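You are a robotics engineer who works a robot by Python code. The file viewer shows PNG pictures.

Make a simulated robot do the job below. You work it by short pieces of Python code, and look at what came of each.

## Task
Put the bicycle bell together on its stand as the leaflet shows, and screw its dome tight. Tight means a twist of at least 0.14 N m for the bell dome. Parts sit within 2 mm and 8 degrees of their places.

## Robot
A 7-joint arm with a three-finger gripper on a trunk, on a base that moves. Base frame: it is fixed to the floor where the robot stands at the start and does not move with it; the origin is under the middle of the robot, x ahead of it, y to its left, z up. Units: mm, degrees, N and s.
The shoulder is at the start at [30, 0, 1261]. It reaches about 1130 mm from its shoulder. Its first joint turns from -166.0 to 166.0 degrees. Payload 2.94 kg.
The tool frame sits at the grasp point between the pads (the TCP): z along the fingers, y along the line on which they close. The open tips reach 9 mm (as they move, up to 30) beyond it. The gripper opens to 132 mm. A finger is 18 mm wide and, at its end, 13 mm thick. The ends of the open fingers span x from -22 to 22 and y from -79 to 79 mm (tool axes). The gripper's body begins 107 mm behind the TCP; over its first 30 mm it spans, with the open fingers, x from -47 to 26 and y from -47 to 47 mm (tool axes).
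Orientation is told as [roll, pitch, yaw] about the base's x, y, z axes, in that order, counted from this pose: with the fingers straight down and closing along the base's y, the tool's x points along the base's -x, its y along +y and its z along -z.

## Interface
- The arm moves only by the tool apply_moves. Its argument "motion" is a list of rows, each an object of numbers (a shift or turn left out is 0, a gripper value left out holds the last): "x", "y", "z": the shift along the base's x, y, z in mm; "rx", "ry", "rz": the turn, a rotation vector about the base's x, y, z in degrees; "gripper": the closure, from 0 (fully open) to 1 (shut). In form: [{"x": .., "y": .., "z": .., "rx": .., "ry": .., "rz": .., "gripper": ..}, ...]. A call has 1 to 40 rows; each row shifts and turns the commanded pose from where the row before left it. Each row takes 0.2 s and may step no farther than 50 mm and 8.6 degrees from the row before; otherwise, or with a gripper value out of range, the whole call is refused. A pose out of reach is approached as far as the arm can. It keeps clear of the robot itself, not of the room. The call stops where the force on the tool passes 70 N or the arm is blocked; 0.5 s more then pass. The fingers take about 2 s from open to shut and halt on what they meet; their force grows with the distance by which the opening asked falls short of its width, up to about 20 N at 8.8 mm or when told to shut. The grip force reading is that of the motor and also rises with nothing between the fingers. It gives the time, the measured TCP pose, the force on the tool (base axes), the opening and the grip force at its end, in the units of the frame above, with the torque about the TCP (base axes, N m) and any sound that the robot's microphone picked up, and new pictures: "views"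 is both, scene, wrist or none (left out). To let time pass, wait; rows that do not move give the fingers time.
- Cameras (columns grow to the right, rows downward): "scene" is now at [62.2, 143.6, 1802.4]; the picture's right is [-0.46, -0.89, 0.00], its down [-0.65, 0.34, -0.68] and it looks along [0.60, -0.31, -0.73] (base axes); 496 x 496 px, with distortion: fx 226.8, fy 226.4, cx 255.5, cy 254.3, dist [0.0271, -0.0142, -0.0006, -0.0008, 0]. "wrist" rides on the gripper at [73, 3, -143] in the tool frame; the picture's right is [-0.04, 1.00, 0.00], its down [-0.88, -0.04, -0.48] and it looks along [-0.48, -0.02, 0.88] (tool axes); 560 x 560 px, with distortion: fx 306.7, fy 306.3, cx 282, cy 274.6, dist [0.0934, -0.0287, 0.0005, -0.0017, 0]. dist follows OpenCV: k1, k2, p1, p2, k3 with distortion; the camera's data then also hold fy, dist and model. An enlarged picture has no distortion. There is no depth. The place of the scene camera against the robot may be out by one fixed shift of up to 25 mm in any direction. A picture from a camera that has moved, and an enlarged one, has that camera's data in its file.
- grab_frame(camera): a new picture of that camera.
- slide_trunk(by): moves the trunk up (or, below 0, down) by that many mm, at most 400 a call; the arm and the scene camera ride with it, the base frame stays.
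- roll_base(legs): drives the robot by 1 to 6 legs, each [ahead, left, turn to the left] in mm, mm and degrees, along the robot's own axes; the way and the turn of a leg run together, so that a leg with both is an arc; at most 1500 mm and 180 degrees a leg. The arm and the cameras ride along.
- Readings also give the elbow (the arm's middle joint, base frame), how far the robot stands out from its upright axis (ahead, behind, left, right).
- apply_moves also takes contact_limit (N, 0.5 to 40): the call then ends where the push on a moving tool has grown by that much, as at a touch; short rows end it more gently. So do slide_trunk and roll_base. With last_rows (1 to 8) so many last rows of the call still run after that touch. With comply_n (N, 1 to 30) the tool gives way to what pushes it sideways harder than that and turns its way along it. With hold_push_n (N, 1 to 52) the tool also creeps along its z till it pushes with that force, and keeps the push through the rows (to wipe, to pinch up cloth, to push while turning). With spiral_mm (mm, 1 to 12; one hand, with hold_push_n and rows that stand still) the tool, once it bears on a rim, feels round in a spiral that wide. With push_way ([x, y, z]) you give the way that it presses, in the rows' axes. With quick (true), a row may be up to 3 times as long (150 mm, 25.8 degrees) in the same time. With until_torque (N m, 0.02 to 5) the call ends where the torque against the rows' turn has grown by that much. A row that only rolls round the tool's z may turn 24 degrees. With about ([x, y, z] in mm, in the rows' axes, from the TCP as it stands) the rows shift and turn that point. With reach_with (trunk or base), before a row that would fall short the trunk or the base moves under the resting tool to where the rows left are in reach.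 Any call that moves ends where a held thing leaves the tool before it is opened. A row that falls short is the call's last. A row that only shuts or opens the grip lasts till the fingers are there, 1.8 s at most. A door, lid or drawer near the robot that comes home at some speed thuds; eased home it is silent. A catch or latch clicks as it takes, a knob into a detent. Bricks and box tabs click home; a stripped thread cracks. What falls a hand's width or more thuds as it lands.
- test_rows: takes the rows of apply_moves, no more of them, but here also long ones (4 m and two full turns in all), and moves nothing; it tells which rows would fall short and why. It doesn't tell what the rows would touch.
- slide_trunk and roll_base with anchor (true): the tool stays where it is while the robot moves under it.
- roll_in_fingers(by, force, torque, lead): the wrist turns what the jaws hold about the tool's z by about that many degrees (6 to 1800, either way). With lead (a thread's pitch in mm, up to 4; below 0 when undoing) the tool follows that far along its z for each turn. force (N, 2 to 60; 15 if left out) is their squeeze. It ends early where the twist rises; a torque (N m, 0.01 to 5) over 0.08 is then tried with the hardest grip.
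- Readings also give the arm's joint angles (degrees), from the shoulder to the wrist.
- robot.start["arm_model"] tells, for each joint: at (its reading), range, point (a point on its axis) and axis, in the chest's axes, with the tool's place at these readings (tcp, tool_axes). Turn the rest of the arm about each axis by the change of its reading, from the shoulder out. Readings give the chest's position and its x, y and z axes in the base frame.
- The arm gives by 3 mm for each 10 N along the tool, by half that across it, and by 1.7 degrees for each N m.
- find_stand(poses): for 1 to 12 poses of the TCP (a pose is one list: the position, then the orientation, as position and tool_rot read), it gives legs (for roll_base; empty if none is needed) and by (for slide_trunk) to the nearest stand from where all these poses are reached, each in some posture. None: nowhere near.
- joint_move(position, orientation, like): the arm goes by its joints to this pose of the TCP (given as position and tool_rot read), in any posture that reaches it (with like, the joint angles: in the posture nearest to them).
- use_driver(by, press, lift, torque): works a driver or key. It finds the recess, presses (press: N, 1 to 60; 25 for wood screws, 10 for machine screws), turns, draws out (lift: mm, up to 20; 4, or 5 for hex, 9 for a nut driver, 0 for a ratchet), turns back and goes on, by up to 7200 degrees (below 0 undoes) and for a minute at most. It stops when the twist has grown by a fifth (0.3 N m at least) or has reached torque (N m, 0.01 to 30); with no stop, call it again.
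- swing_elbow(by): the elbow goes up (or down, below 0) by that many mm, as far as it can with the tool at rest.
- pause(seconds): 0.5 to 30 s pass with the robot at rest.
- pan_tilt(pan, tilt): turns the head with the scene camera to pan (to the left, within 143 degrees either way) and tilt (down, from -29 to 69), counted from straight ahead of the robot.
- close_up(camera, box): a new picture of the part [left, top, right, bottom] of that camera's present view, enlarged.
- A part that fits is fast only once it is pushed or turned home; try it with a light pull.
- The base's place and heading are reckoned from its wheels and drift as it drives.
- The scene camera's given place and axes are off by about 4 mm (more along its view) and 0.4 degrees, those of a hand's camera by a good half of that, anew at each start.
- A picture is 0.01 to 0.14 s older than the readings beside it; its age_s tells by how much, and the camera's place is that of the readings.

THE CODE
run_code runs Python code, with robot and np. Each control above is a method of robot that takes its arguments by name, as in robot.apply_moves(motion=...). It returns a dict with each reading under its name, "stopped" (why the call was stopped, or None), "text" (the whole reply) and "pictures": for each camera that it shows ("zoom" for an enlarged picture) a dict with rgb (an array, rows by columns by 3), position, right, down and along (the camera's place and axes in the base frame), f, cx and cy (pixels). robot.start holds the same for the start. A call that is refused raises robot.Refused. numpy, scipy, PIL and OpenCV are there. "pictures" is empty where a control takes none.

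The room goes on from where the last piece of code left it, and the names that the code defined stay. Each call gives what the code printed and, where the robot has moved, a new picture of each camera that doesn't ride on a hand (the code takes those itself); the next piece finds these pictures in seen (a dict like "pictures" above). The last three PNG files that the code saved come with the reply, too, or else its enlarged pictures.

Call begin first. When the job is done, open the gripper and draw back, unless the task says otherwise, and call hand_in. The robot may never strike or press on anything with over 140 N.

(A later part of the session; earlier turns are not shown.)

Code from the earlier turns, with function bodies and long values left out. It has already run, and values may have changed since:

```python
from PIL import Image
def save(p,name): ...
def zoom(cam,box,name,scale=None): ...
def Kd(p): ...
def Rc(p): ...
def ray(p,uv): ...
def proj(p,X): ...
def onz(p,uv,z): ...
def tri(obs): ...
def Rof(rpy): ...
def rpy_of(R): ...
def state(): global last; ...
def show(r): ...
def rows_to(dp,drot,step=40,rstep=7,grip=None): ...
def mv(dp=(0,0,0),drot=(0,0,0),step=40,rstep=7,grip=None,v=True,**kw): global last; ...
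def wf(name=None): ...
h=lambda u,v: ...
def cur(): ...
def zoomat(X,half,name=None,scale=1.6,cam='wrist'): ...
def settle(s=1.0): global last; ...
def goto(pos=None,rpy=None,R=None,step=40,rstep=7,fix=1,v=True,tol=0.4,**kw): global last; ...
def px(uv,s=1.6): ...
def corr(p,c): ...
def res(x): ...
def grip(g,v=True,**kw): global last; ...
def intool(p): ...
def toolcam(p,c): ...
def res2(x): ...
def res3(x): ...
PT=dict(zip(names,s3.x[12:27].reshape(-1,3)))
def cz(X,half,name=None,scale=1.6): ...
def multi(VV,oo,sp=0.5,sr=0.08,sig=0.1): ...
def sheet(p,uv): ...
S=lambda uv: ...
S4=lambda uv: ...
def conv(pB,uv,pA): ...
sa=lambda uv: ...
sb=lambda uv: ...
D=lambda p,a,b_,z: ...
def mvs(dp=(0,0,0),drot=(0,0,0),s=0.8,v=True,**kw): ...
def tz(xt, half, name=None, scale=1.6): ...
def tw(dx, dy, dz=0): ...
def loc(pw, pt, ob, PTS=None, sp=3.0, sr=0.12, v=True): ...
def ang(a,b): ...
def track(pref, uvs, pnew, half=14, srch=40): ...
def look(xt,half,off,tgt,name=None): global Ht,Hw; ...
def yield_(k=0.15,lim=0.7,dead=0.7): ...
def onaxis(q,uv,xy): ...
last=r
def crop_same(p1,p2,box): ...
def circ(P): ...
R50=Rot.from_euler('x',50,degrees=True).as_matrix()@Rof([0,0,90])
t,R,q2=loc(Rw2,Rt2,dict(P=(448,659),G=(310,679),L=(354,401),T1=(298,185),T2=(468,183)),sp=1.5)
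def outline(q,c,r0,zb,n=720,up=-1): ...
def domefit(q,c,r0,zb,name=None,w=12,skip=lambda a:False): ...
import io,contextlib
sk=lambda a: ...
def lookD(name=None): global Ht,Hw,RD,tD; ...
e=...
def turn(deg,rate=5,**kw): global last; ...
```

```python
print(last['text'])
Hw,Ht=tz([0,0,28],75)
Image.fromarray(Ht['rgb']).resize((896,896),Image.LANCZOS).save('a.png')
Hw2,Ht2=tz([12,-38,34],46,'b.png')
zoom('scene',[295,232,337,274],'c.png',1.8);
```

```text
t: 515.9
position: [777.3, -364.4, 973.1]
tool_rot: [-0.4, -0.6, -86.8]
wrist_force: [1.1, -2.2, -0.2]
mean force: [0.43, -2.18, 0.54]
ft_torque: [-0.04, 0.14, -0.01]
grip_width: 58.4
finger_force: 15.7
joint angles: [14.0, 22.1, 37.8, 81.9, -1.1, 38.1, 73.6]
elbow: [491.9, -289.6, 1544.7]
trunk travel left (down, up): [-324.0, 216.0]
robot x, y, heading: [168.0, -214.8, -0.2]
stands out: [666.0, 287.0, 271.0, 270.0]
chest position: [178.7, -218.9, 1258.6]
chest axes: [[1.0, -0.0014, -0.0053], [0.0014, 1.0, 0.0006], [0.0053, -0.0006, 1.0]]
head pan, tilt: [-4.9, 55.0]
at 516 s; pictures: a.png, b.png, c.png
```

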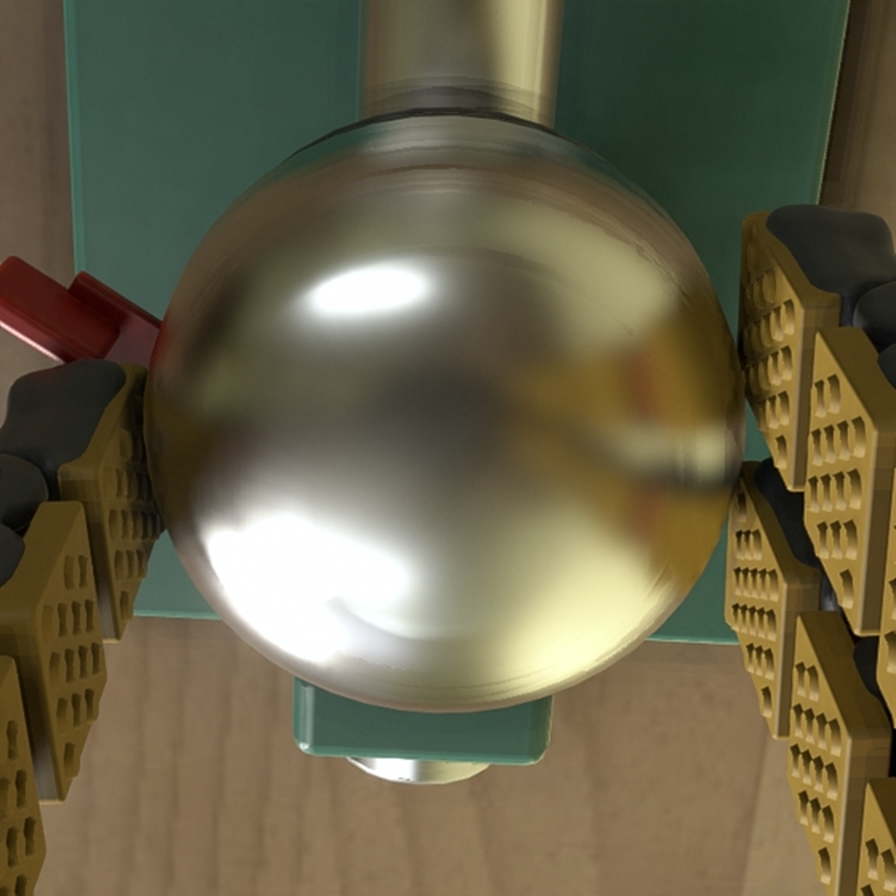

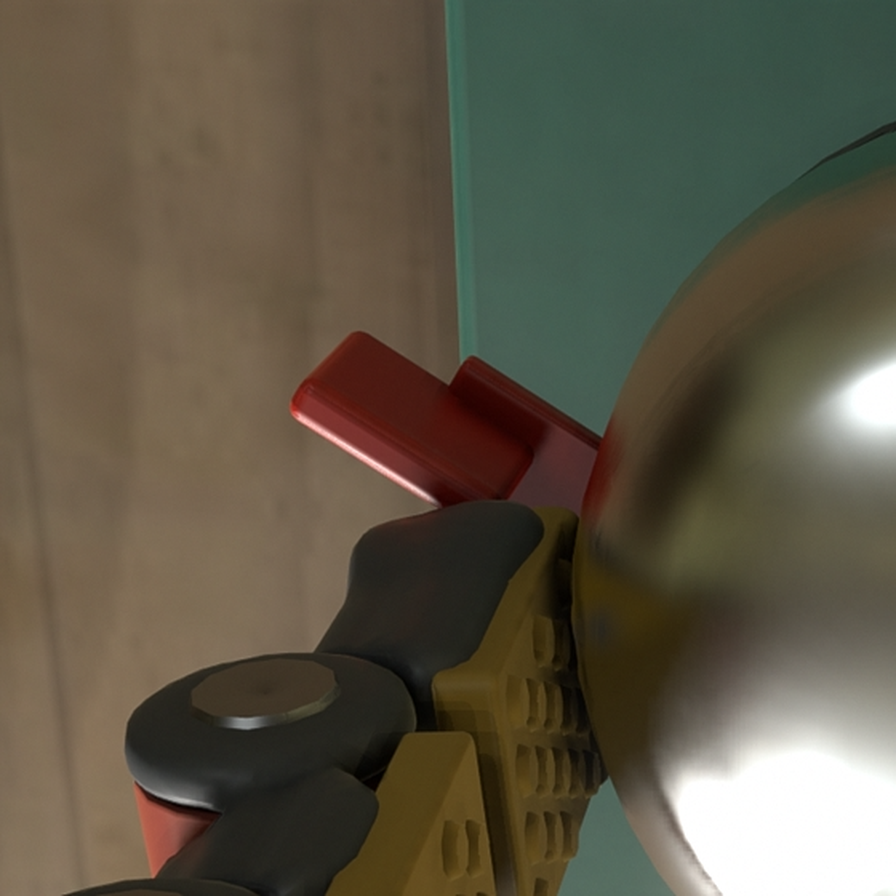

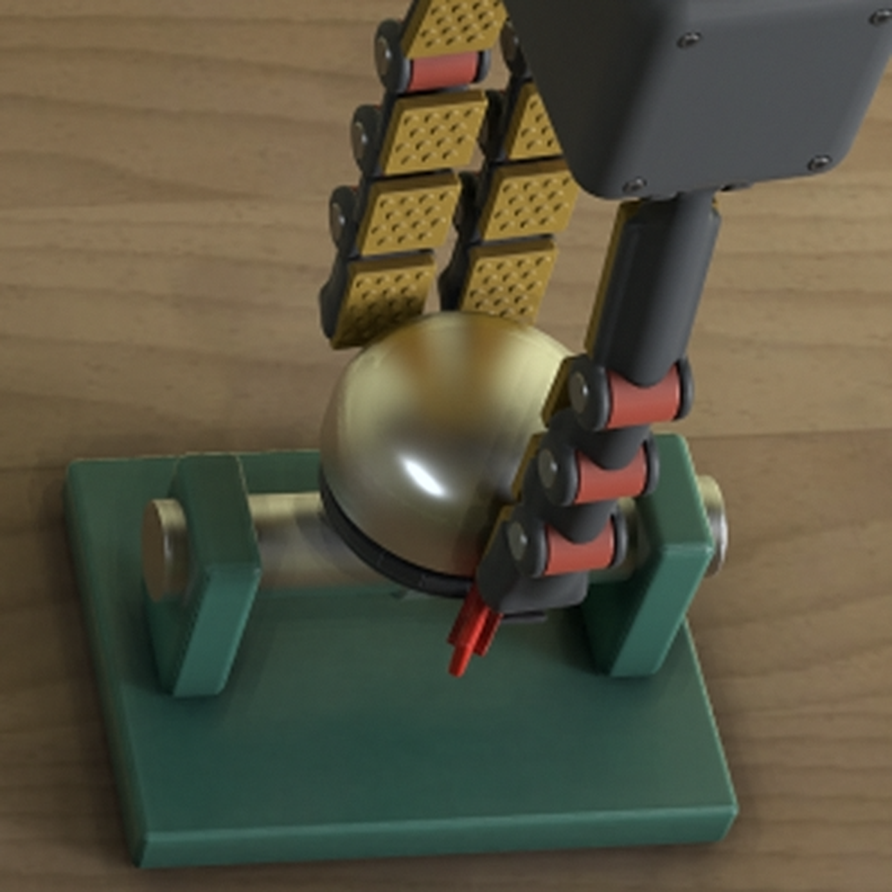

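```python
ab=list(tw(1.6,0,0))
turn(7,rate=1.5,about=ab)
for i in range(3):
    d=yield_(0.12)
    if not d.any(): break
    mvs((d[0],d[1],0))
for i in range(4):
    mvs((0,0,0.7))
    if last['mean force'][2]<-2.5: break
Hw,Ht=tz([0,0,28],75,'a.png')
```

```text
turn 7 pos [777.5, -364.1, 973.2] [-0.4, -0.8, -79.6] F [0.77, -2.71, -0.34] T 0.0 [-0.1, 0.16, -0.04] w 58.4  
pos [777.5, -364.1, 973.2] [-0.4, -0.8, -79.5] F [0.34, -2.54, -0.1] T [-0.12, 0.16, 0.02] w 58.4 16.2  
pos [777.5, -364.2, 973.2] [-0.4, -0.8, -79.5] F [0.07, -0.02, 1.72] T [-0.08, 0.16, 0.02] w 58.4 15.9  
pos [777.5, -364.4, 973.2] [-0.2, -0.5, -79.5] F [0.25, 0.13, -0.36] T [-0.04, 0.26, 0.03] w 58.4 15.4  
pos [777.5, -364.4, 973.2] [-0.1, -0.5, -79.5] F [0.46, 0.48, -3.58] T [-0.06, 0.22, -0.03] w 58.4 15.5
at 522 s; pictures: scene, a.png
```

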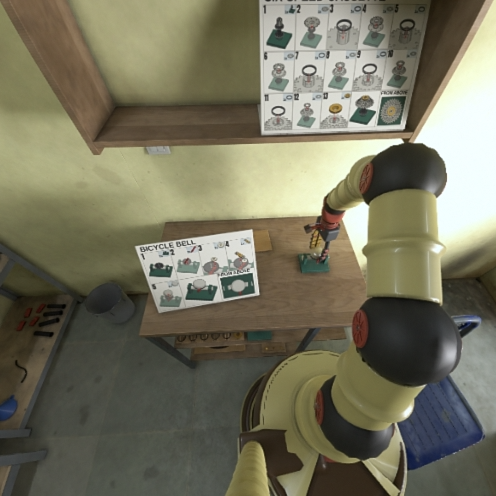

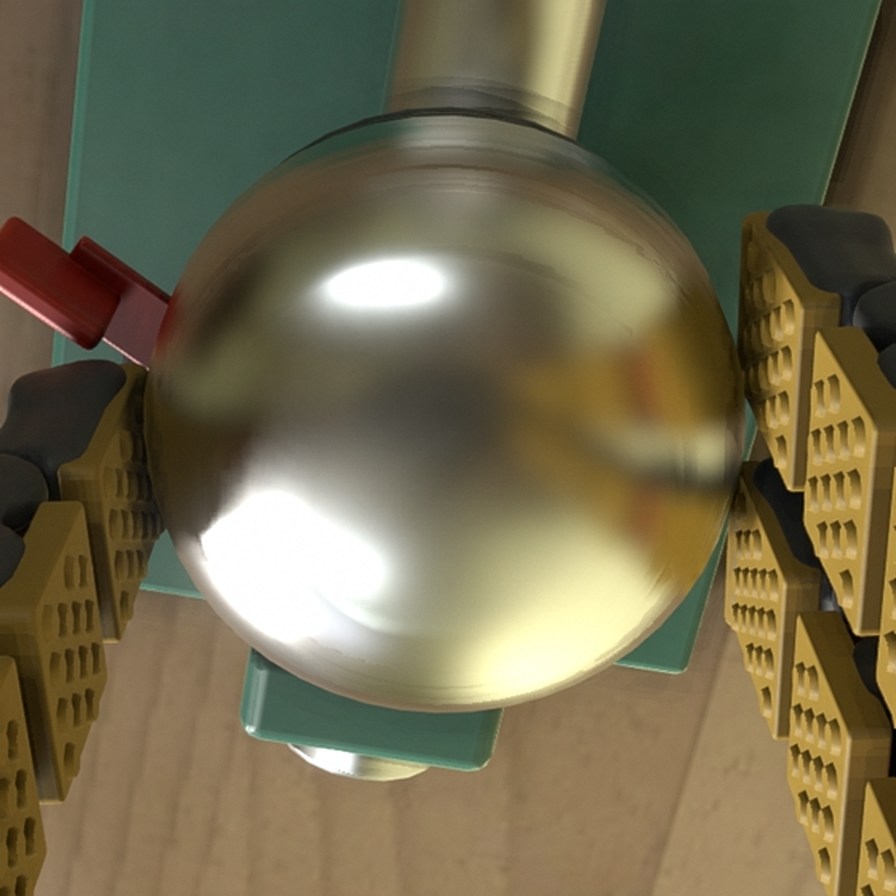

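```python
mvs((0,0,-0.8))
grip(0.47)
mvs((0,0,35),step=7)
goto([777.7,-362.3,1008],[0,0,0],fix=0)
e=lookD('a.png')
DW,DT=tz([12,0,65],75,'b.png')
```

```text
pos [777.5, -364.4, 973.2] [-0.1, -0.5, -79.5] F [-0.28, 0.62, -1.63] T [-0.01, 0.22, 0.05] w 58.4 16.1  
g 0.47 width 69.6 force 0.1 [777.2, -363.9, 973.4] [-0.22, 0.16, -0.26]
pos [777.3, -363.9, 1008.9] [-0.1, -0.5, -79.5] F [-0.07, -0.19, -0.08] T [-0.01, 0.01, 0.01] w 70.2 0.0  
{'stopped': None, 't': 531.2, 'position': [777.2, -363.2, 1006.3], 'tool_rot': [-0.1, -0.1, -0.1], 'wrist_force': [-0.3, 0.1, -0.2], 'ft_torque': [0.02, 0.0, 0.05], 'grip_width': 69.7, 'finger_force': 0.0}
weak T2 0.39818909764289856
   err [ 0.06 -0.75 35.95] rim z 973.18 tcp [ 777.37 -363.01 1007.18] ['C1', 'C2', 'T1', 'U1', 'U2'] 0.6
at 531 s; pictures: scene, a.png, b.png
```

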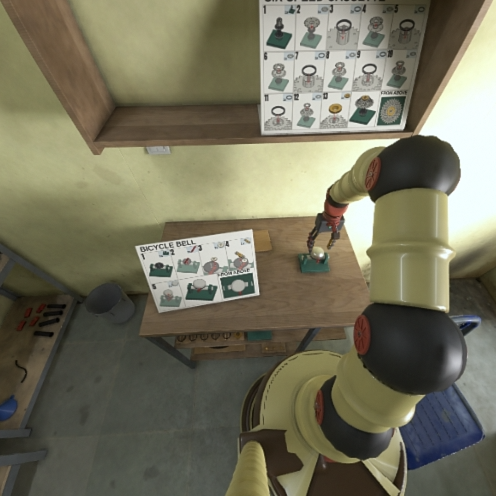

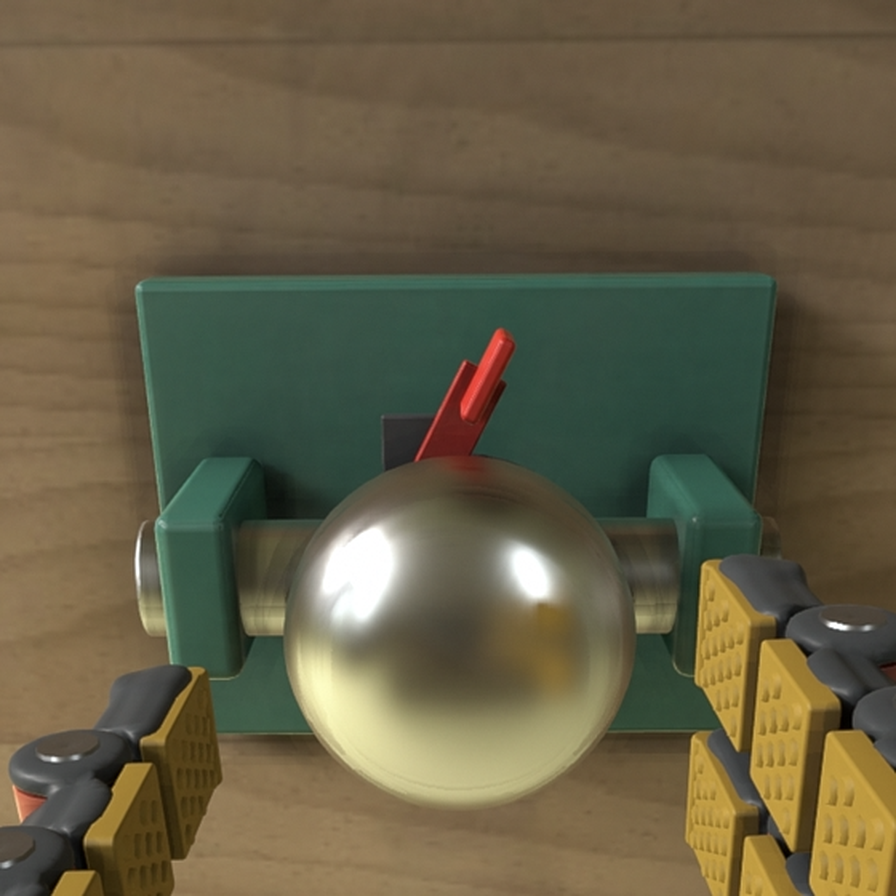

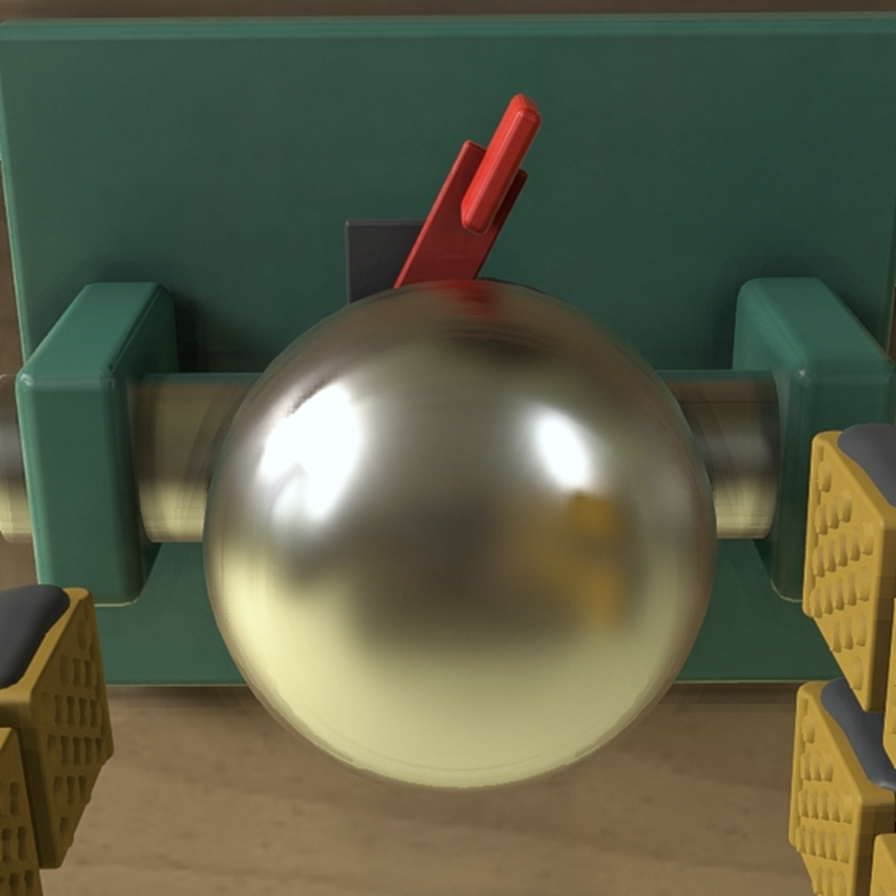

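```python
def sideview(name,half=50):
    grip(0.0,v=False)
    goto([777,-410,1010],[0,0,90],fix=0,v=False)
    goto([777,-460,970],R=R50,fix=0,step=15,v=False)
    goto([777,-445,922],R=R50,fix=0,step=10,contact_limit=3); print(last['joint angles'])
    z=cz([768,-364,938],half,name)
    goto([777,-460,970],R=R50,fix=0,step=15,v=False)
    goto([777,-410,1015],[0,0,90],fix=0,step=15,v=False); print(last['joint angles'])
    return z
SD1=sideview('a.png',62)
```

```text
{'stopped': None, 't': 543.9, 'position': [778.4, -444.1, 922.1], 'tool_rot': [0.0, -50.2, 89.8], 'wrist_force': [0.3, -0.1, -0.4], 'ft_torque': [-0.01, 0.04, 0.01], 'grip_width': 131.5, 'finger_force': 0.0}
[37.0, 53.8, 28.3, 56.4, 38.6, 79.7, -147.8]
[18.5, 20.4, 35.3, 81.4, 0.1, 42.5, -108.5]
at 549 s; pictures: scene, a.png
```

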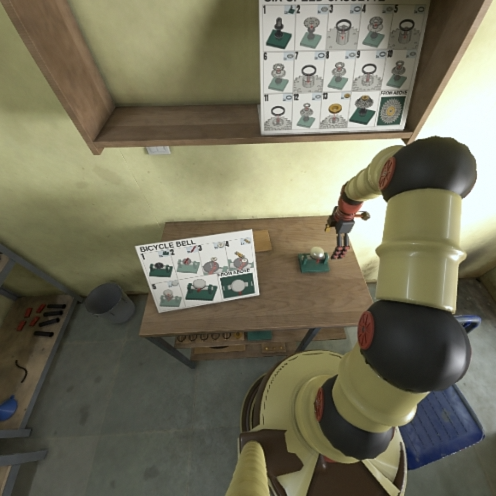

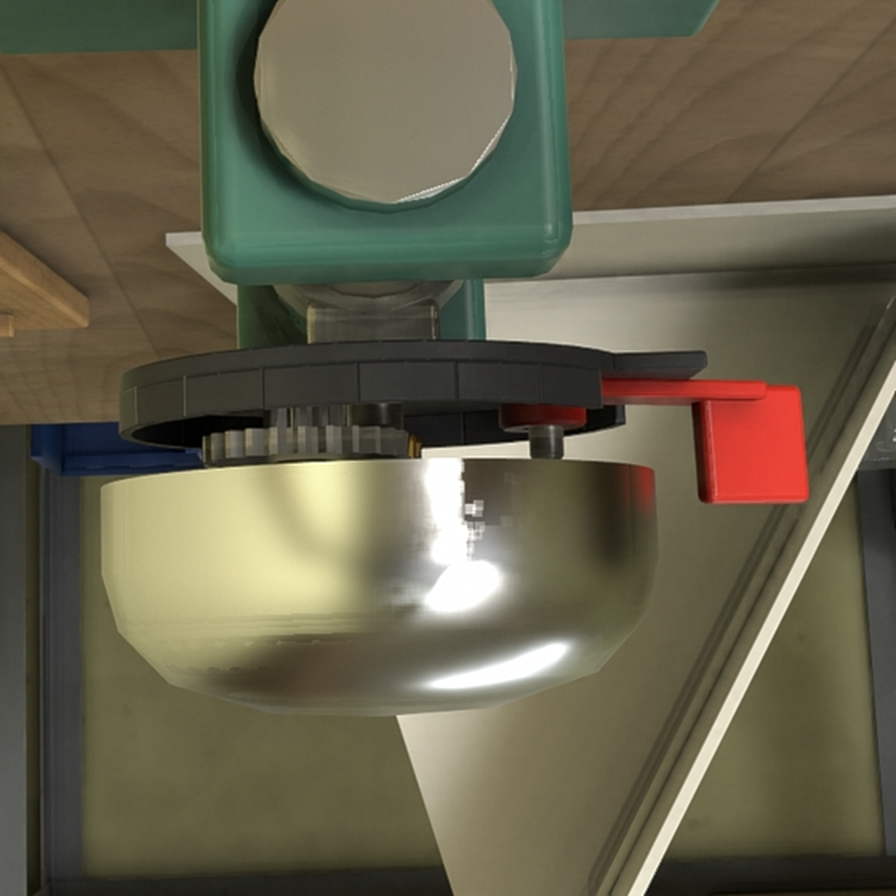

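```python
goto([740,-380,1015],[0,0,0],fix=0,v=False)
grip(0.8)
goto([720,-361,990],[0,0,0],fix=0,step=12)
Hw,Ht=tz([-8,0,55],62,'a.png')
print(proj(Hw,[PT[k] for k in ['T1','T2']])*1.6)
```

```text
g 0.8 width 26.7 force 0.0 [741.7, -381.6, 1015.3] [0.29, -0.27, -0.26]
{'stopped': None, 't': 557.9, 'position': [717.5, -358.6, 990.8], 'tool_rot': [0.1, -0.3, -0.2], 'wrist_force': [0.4, -0.2, 0.3], 'ft_torque': [0.0, -0.02, 0.02], 'grip_width': 26.7, 'finger_force': 0.0}
[[306.51 578.09]
 [452.05 576.54]]
at 558 s; pictures: scene, a.png
```

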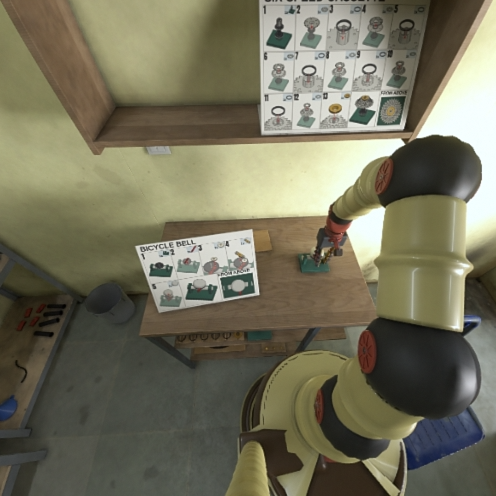

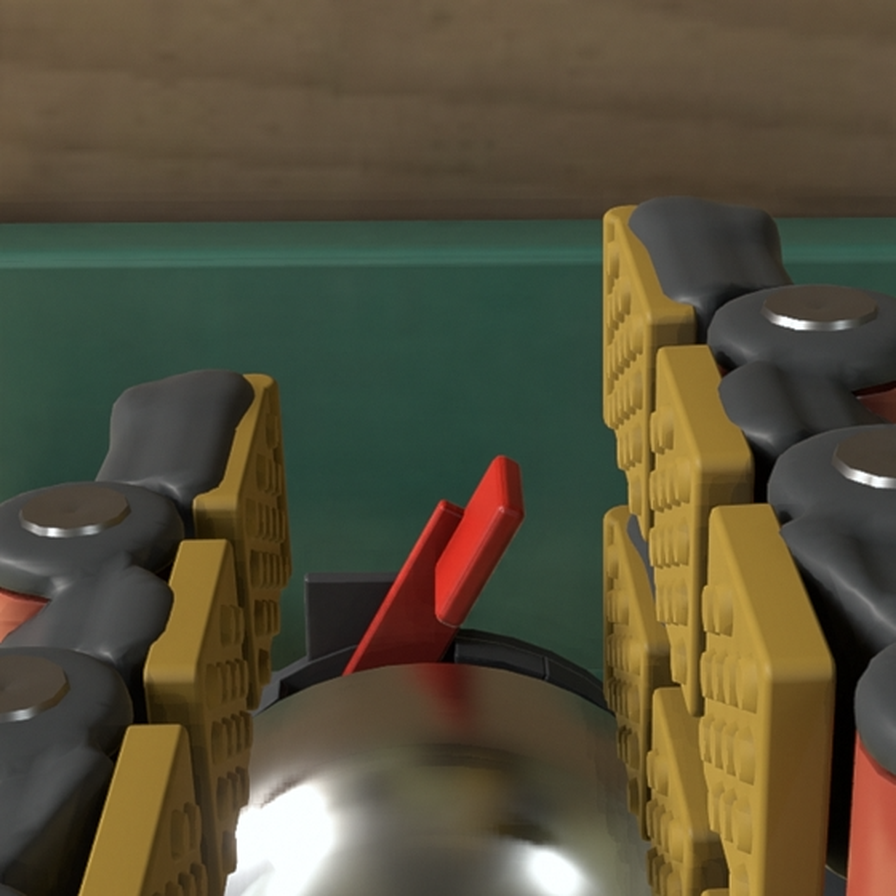

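```python
mvs((1.5,-1.5,-25),step=6,contact_limit=3)
mvs((0,-9,0),step=1.0,contact_limit=2)
Hw,Ht=tz([-12,0,35],55,'a.png')
```

```text
pos [719.4, -361.3, 964.9] [0.1, -0.3, -0.2] F [0.09, 0.06, -0.03] T [0.01, -0.01, 0.01] w 26.7 0.0  
pos [719.6, -371.0, 964.4] [0.1, -0.3, -0.2] F [-0.06, -0.11, -0.04] T [-0.04, 0.01, -0.01] w 26.7 0.1
at 563 s; pictures: scene, a.png
```

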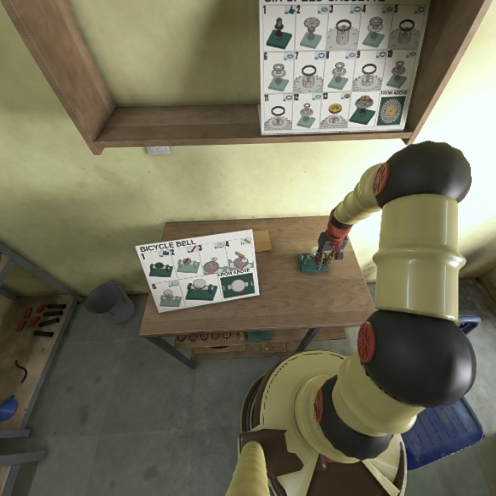

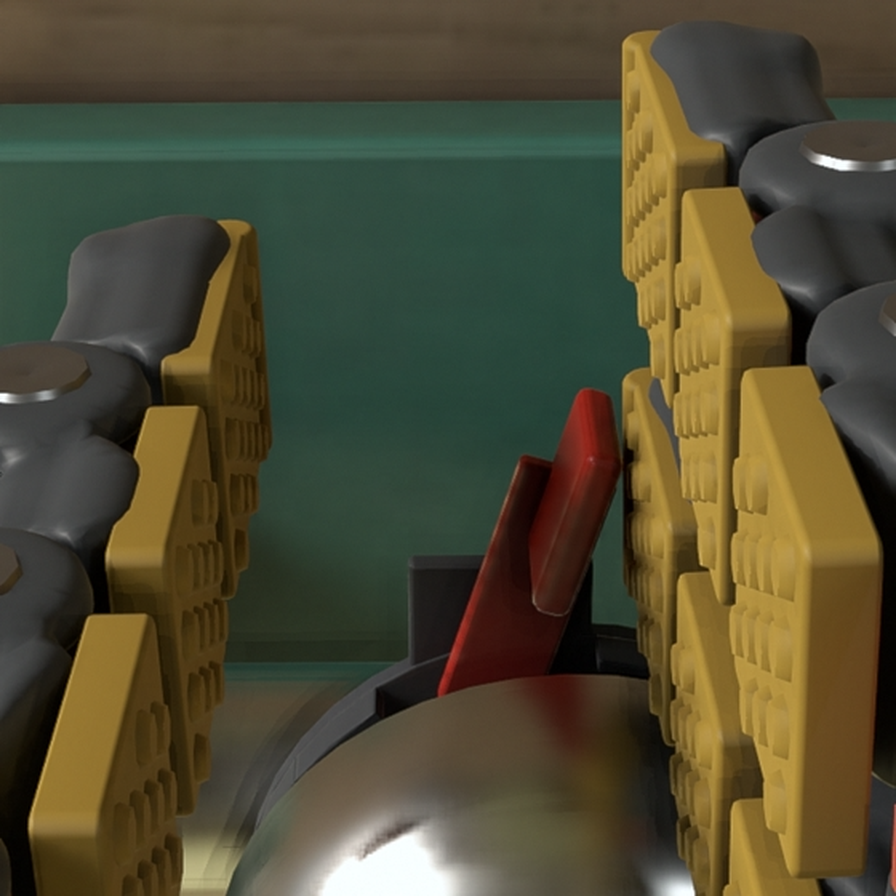

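```python
t,R,q=loc(Hw,Ht,dict(T1=(409,560),T2=(594,557)),sp=1.0)
a1=onz(q,px((441,692)),929.7);a2=onz(q,px((521,459)),929.7);an=ang(a2,a1);print('lever',an,a2)
dy=-(33.8*(np.sin(np.radians(-an))-np.sin(np.radians(12.3)))); print(dy)
mvs((0,dy*0.85,0),step=0.5,contact_limit=2)
Hw,Ht=tz([-12,0,35],55,'a.png')
```

```text
res [ 0.08 -0.03 -0.09  0.03] tcp [ 719.88 -370.23  964.19] read [ 719.6 -371.   964.4] rpy [ 0.05 -0.35 -0.3 ]
lever -18.806494225663755 [ 733.01 -364.83  929.7 ]
-3.6957800636250493
pos [719.8, -373.7, 964.1] [0.1, -0.3, -0.2] F [-0.09, -0.21, 0.12] T [0.02, 0.04, 0.01] w 26.7 0.2
at 566 s; pictures: scene, a.png
```

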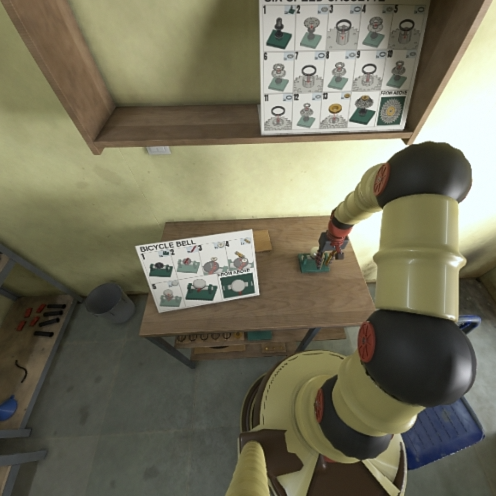

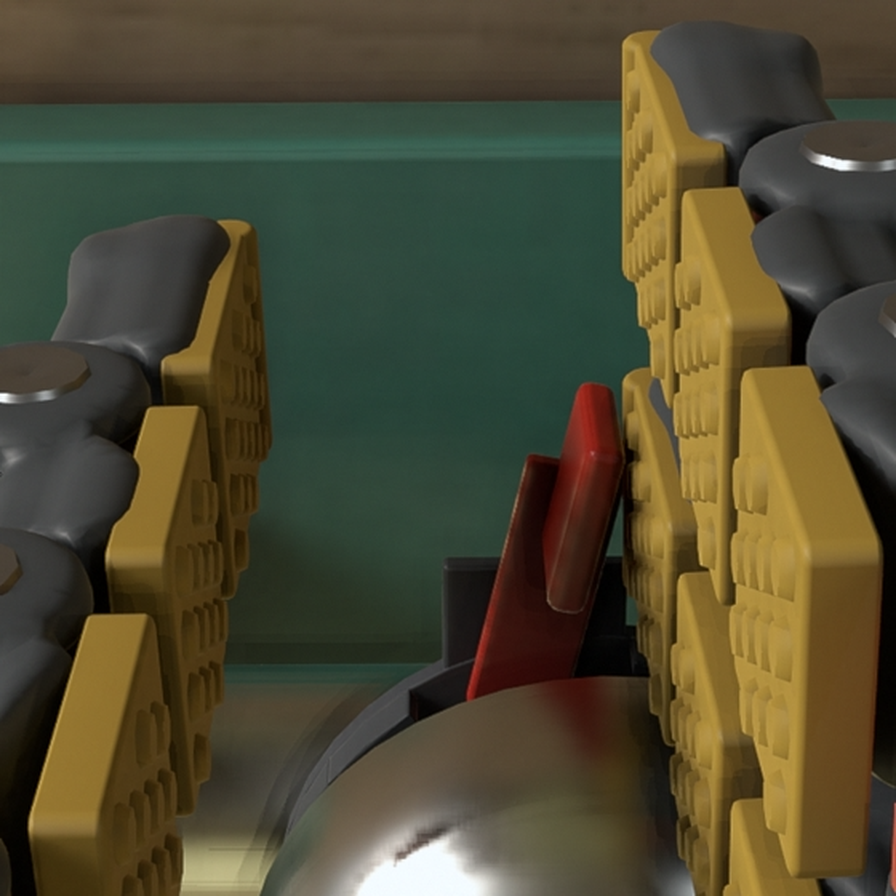

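```python
t,R,q=loc(Hw,Ht,dict(T1=(444,562)),sp=1.0)
a1=onz(q,px((469,698)),929.7);a2=onz(q,px((528,457)),929.7);an=ang(a2,a1);print('lever',an,a2)
b2=onz(q2,px((358,54)),929.7);b1=onz(q2,px((319,320)),929.7);print('before',ang(b2,b1),b2)
dy=-(33.8*(np.sin(np.radians(-an))-np.sin(np.radians(12.3)))); print(dy)
if dy<-0.4: mvs((0,dy,0),step=0.4)
mvs((0,2.5,0),step=1)
mvs((0,0,45),step=10)
grip(0.47)
goto([777.7,-362.3,1005],[0,0,0],fix=0)
e=lookD()
DW,DT=tz([32,0,65],55,'a.png')
```

```text
res [-0.01  0.01] tcp [ 719.7  -372.99  963.8 ] read [ 719.8 -373.7  964.1] rpy [ 0.03 -0.4  -0.2 ]
lever -13.844706133322296 [ 732.51 -367.03  929.7 ]
before -11.945020394225653 [ 732.24 -368.1   929.7 ]
-0.8876131743781028
pos [719.9, -373.9, 964.5] [0.1, -0.3, -0.2] F [0.03, 0.2, -0.49] T [-0.01, -0.02, 0.01] w 26.7 0.1  
pos [719.4, -371.7, 965.4] [0.1, -0.3, -0.2] F [-0.12, 0.1, 0.13] T [0.02, 0.0, 0.01] w 26.7 0.1  
pos [719.2, -371.0, 1009.6] [0.1, -0.3, -0.2] F [-0.03, -0.16, 0.06] T [-0.01, 0.01, 0.01] w 26.7 0.0  
g 0.47 width 69.0 force 0.1 [720.8, -370.2, 1009.1] [0.1, 0.25, 0.0]
{'stopped': None, 't': 575.6, 'position': [777.0, -361.7, 1003.1], 'tool_rot': [0.1, -0.2, -0.2], 'wrist_force': [0.4, 0.4, -0.4], 'ft_torque': [0.01, 0.01, 0.0], 'grip_width': 69.0, 'finger_force': 0.1}
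   err [ 0.6   1.21 32.99] rim z 970.21 tcp [ 777.87 -361.12 1004.21] ['C1', 'C2', 'T1', 'T2', 'U1', 'U2'] 0.4
at 576 s; pictures: scene, a.png
```

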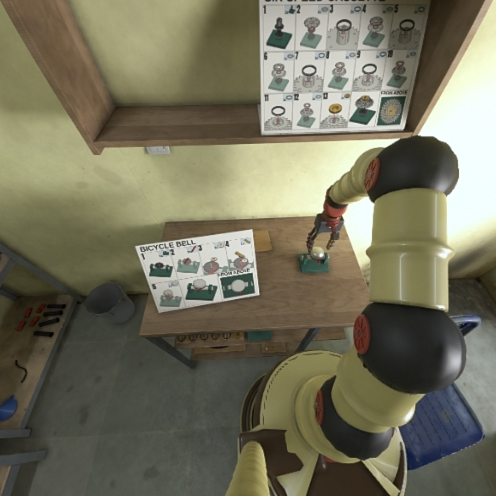

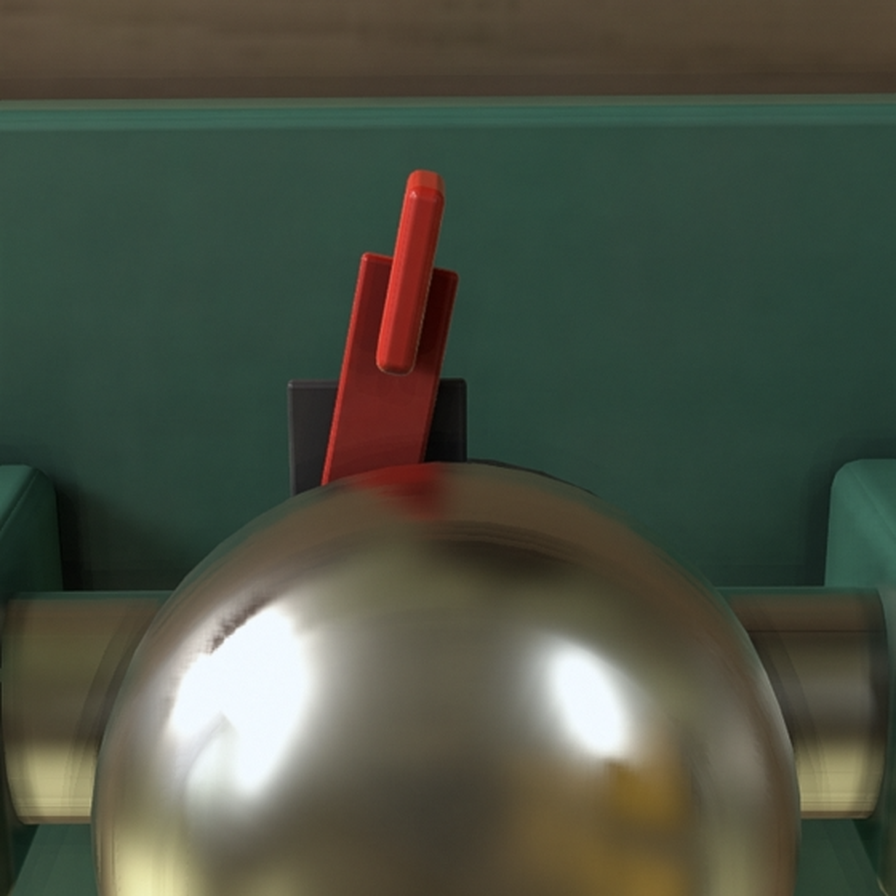

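```python
AX=np.array([777.8,-362.35,969.8])
def centre(n=4,tol=0.35,z=None):
    for i in range(n):
        with contextlib.redirect_stdout(io.StringIO()): lookD()
        d=AX-tD
        if z is not None: d[2]=z-tD[2]
        dr=-np.array(rpy_of(RD)); dr[2]=0
        if np.hypot(d[0],d[1])<tol and abs(d[2])<0.8 and np.linalg.norm(dr)<0.2: break
        if i==n-1: break
        k=1.0 if np.linalg.norm(d)>2 else 0.7
        mvs(d*k,dr*0.7*(np.linalg.norm(dr)>0.15),step=6,v=False)
    print('centre',tD-AX,rpy_of(RD))
def tq(n=6):
    T=[];F=[]
    for i in range(n):
        settle(0.5);T.append(last['ft_torque']);F.append(last['mean force'])
    return np.mean(T,0),np.mean(F,0)
def to_yaw(y,rate=8):
    d=y-last['tool_rot'][2]
    mvs((0,0,0),(0,0,d),rstep=rate,v=False,s=0.5)
centre(z=985); centre(n=6)
Hw,Ht=tz([10,0,40],110,'a.png')
to_yaw(45)
print('free',tq())
grip(0.6); print('held',tq(3))
for y in [11,-23,-58]:
    r=turn(y-last['tool_rot'][2],rate=3,until_torque=0.09); print(tq(4))
    if r['stopped']: break
Hw,Ht=tz([10,0,40],110,'b.png')
```

```text
centre [ 0.16  0.29 14.76] [ 0.16  0.01 -0.16]
centre [-0.16  0.42  0.42] [ 0.1   0.02 -0.15]
free (array([-0.01,  0.  ,  0.  ]), array([ 0.03, -0.04,  0.14]))
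g 0.6 width 58.6 force 11.5 [777.8, -363.3, 969.0] [-0.89, 0.66, 0.03]
held (array([0.01, 0.04, 0.04]), array([-1.26,  0.73, -0.25]))
turn -34.5 pos [777.6, -363.2, 969.0] [0.1, 0.3, 10.8] F [-0.78, 0.64, -0.47] T 0.04 [0.03, -0.03, -0.02] w 58.6  
(array([ 0.03,  0.  , -0.01]), array([-0.57,  0.4 , -0.01]))
turn -33.8 pos [777.6, -363.1, 969.0] [0.1, 0.7, -23.3] F [-3.39, 0.54, 2.26] T -0.02 [0.06, 0.08, 0.04] w 58.6  
(array([0.02, 0.06, 0.04]), array([-3.39,  0.49,  2.3 ]))
turn -34.7 pos [777.5, -362.9, 968.9] [-0.2, 0.3, -57.7] F [-3.59, 0.77, 2.0] T 0.06 [0.05, 0.03, 0.04] w 58.6  
(array([0.01, 0.07, 0.01]), array([-3.66,  0.55,  2.06]))
at 611 s; pictures: scene, a.png, b.png
```

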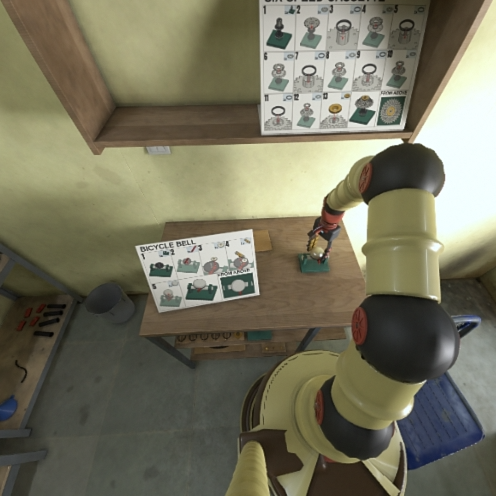

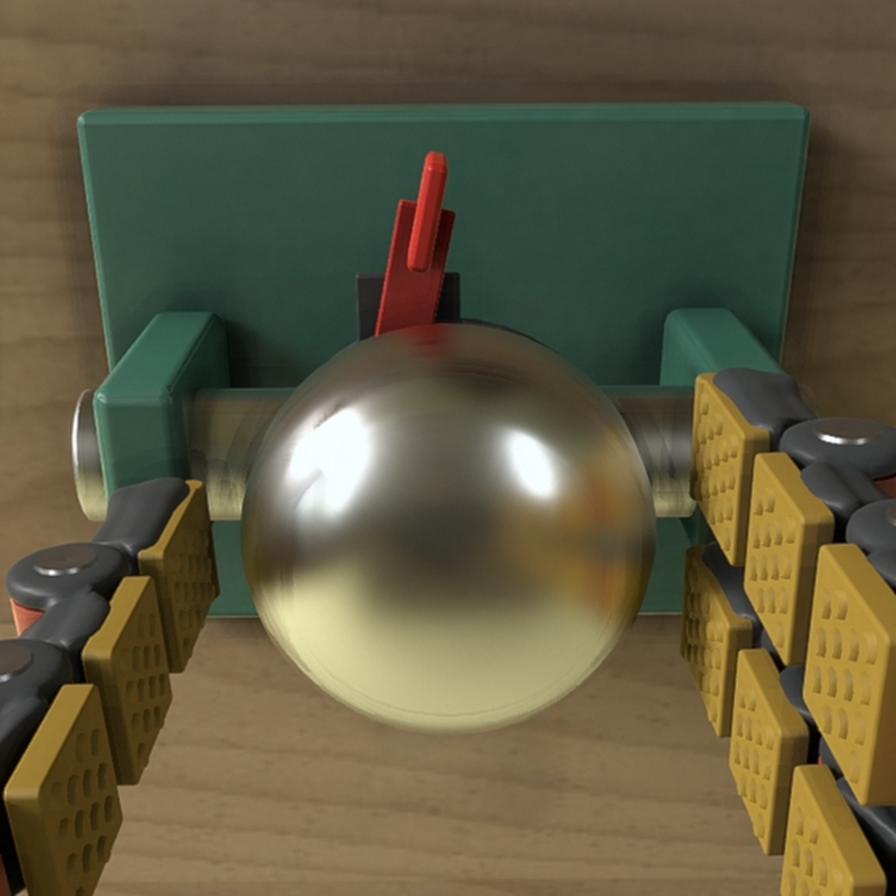

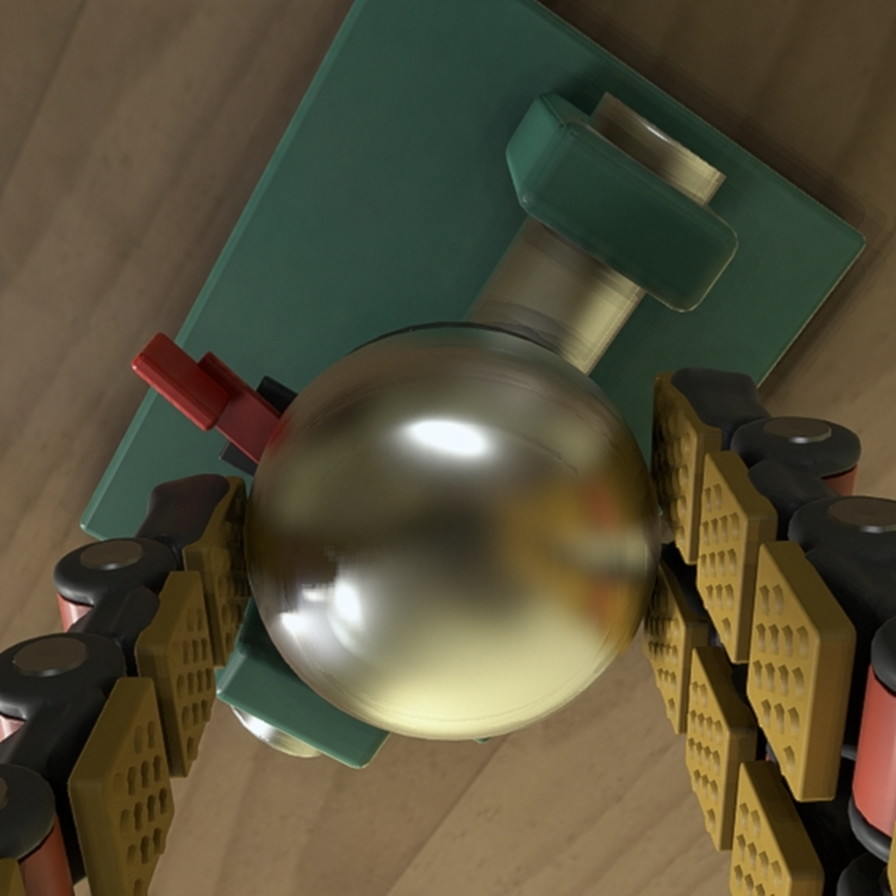

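```python
TOTAL=80+103
def stroke(recentre=False):
    global TOTAL,last
    grip(0.48,v=False)
    if recentre:
        to_yaw(0)
        centre(n=3,tol=0.5)
    to_yaw(45)
    assert abs(last['tool_rot'][2]-45)<2 and np.linalg.norm(np.array(last['position'])-AX)<3.5,last['text']
    grip(0.6,v=False)
    y0=last['tool_rot'][2]; d=-58-y0; n=int(np.ceil(abs(d)/3))
    r=robot.apply_moves(motion=[{'rz':d/n,'z':-0.0}]*n,until_torque=0.09); last=r
    T0=r['ft_torque'][2]
    T,F=tq(3); TOTAL+=y0-last['tool_rot'][2]
    snd=[l for l in r['text'].split('\n') if 'sound' in l or 'hear' in l]
    print('yaw',last['tool_rot'][2],'total',round(TOTAL),'T',T0,T,'F',F,'w',last['grip_width'],r['stopped'] or '',snd or '')
    return bool(r['stopped']) or T[2]>0.07
for i in range(8):
    if stroke(recentre=(i%4==0)): break
zoom('scene',[295,232,337,274],'a.png',1.8);
```

```text
centre [-0.02  0.25 -0.44] [-0.1   0.14 -0.18]
yaw -58.0 total 286 T 0.05 [-0.02 -0.01  0.  ] F [-0.64  0.6   0.07] w 58.5  
yaw -58.2 total 389 T 0.03 [-0.02 -0.04  0.05] F [ 1.09 -2.38  1.28] w 58.6  
yaw -57.6 total 492 T 0.07 [ 0.    0.01 -0.02] F [-0.85  0.37  1.87] w 58.2  
yaw -58.0 total 594 T 0.06 [-0.01 -0.03 -0.04] F [-0.49  0.06 -0.11] w 59.0  
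centre [ 0.02 -0.06  0.21] [ 0.26 -0.32 -0.22]
yaw -57.7 total 697 T 0.01 [-0.02 -0.02 -0.04] F [-1.33 -2.18 -0.28] w 59.0  
yaw -58.2 total 800 T 0.02 [ 0.02 -0.07  0.01] F [-1.6  -2.43  0.16] w 58.5  
yaw -58.0 total 903 T 0.05 [-0.01 -0.03  0.03] F [-3.69 -2.38  0.3 ] w 58.8  
yaw -58.0 total 1006 T 0.05 [ 0.   -0.04 -0.03] F [-0.14  0.45 -0.02] w 58.2
at 745 s; pictures: scene, a.png
```

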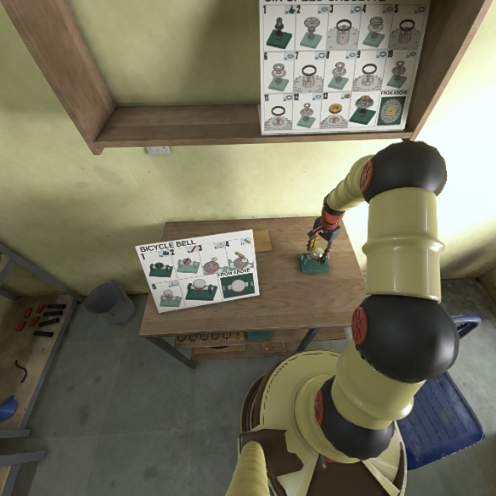

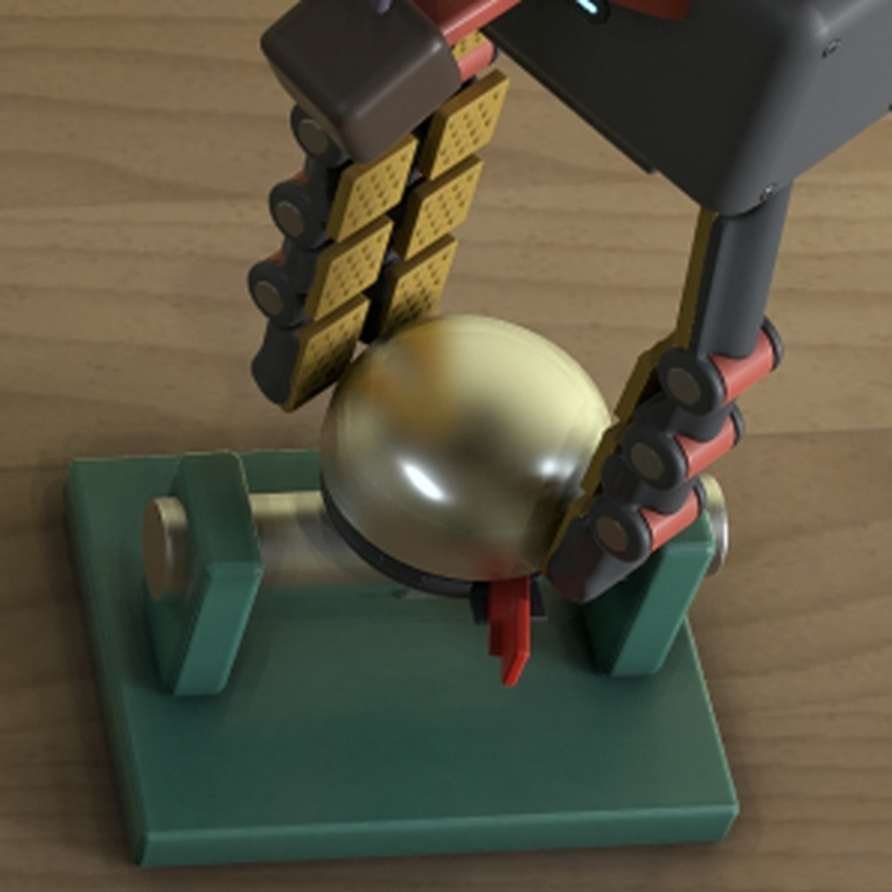

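```python
grip(0.48,v=False)
mvs((0,0,40),step=10,v=False)
SD2=sideview('a.png',62)
```

```text
{'stopped': None, 't': 764.0, 'position': [775.6, -443.2, 923.1], 'tool_rot': [-0.3, -50.0, 90.0], 'wrist_force': [0.1, -0.2, 0.3], 'ft_torque': [0.01, -0.01, 0.01], 'grip_width': 131.4, 'finger_force': 0.1}
[37.1, 53.7, 27.4, 58.1, 38.7, 79.0, -148.3]
[18.3, 21.4, 33.6, 82.2, -0.4, 42.4, -108.3]
at 769 s; pictures: scene, a.png
```

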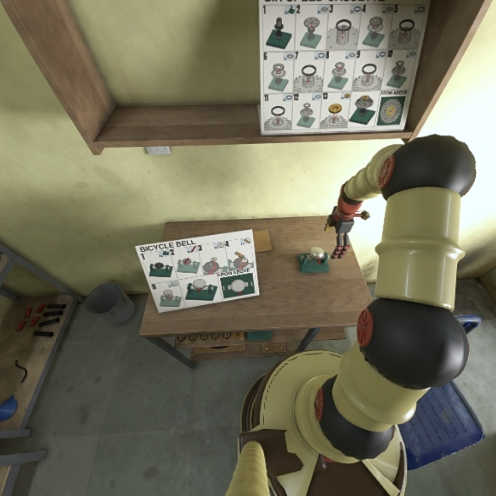

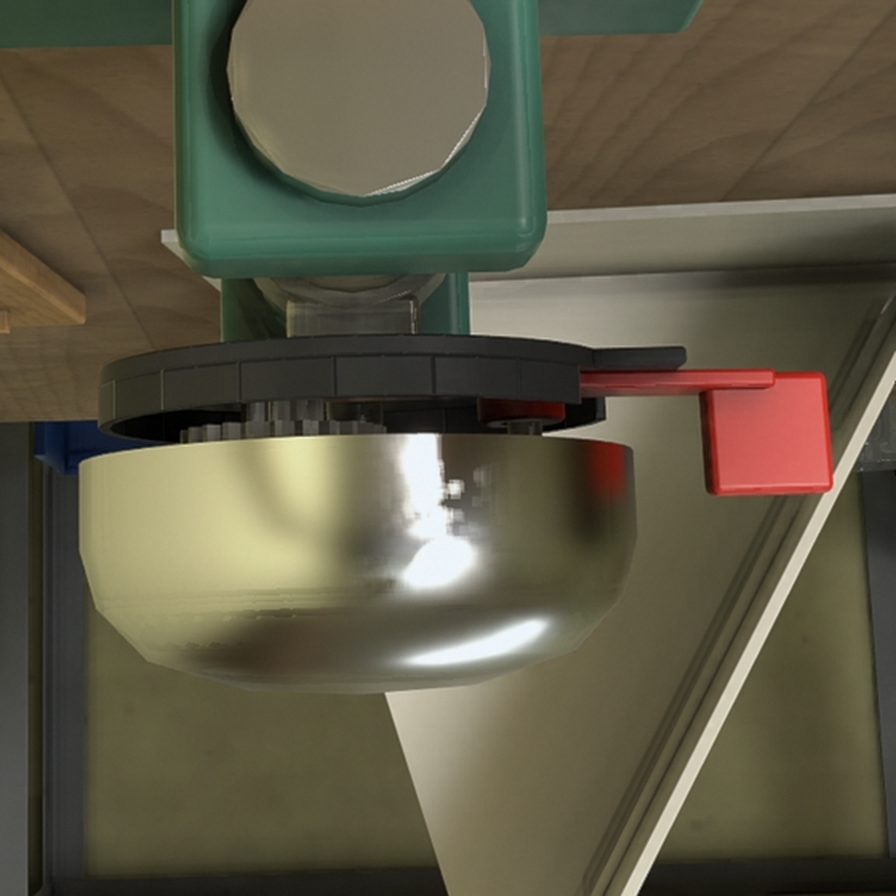

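```python
goto([777.8,-362.3,1010],[0,0,0],fix=0,v=False)
grip(0.48,v=False)
AX[2]=968.5
centre(z=985,n=3); centre(n=5)
hit=False
for i in range(10):
    hit=stroke(recentre=(i%4==3))
    if hit: break
print(hit)
zoom('scene',[295,232,337,274],'a.png',1.8);
```

```text
centre [-0.75  0.11 15.68] [-0.19 -0.06  0.43]
centre [-0.07  0.01  0.43] [-0.08  0.11  0.41]
yaw -57.8 total 1109 T 0.05 [ 0.   -0.02 -0.05] F [-0.68  0.37  2.07] w 58.9  
yaw -57.5 total 1211 T 0.02 [-0.    0.   -0.01] F [-0.22  0.39  0.06] w 58.4  
yaw -57.9 total 1314 T -0.01 [-0.02  0.05 -0.02] F [-0.61  0.87  0.02] w 58.7  
centre [-0.42  0.24  0.12] [-0.1  -0.17 -0.09]
yaw -57.7 total 1416 T 0.04 [0.1  0.06 0.05] F [-2.89  2.71  2.76] w 58.8  
yaw 39.3 total 1422 T -0.05 [ 0.   -0.01 -0.07] F [-0.42  0.54  0.18] w 59.2 stopped in row 3: the torque grew by the amount asked; the commanded pose is now the measured one 
True
at 859 s; pictures: scene, a.png
```

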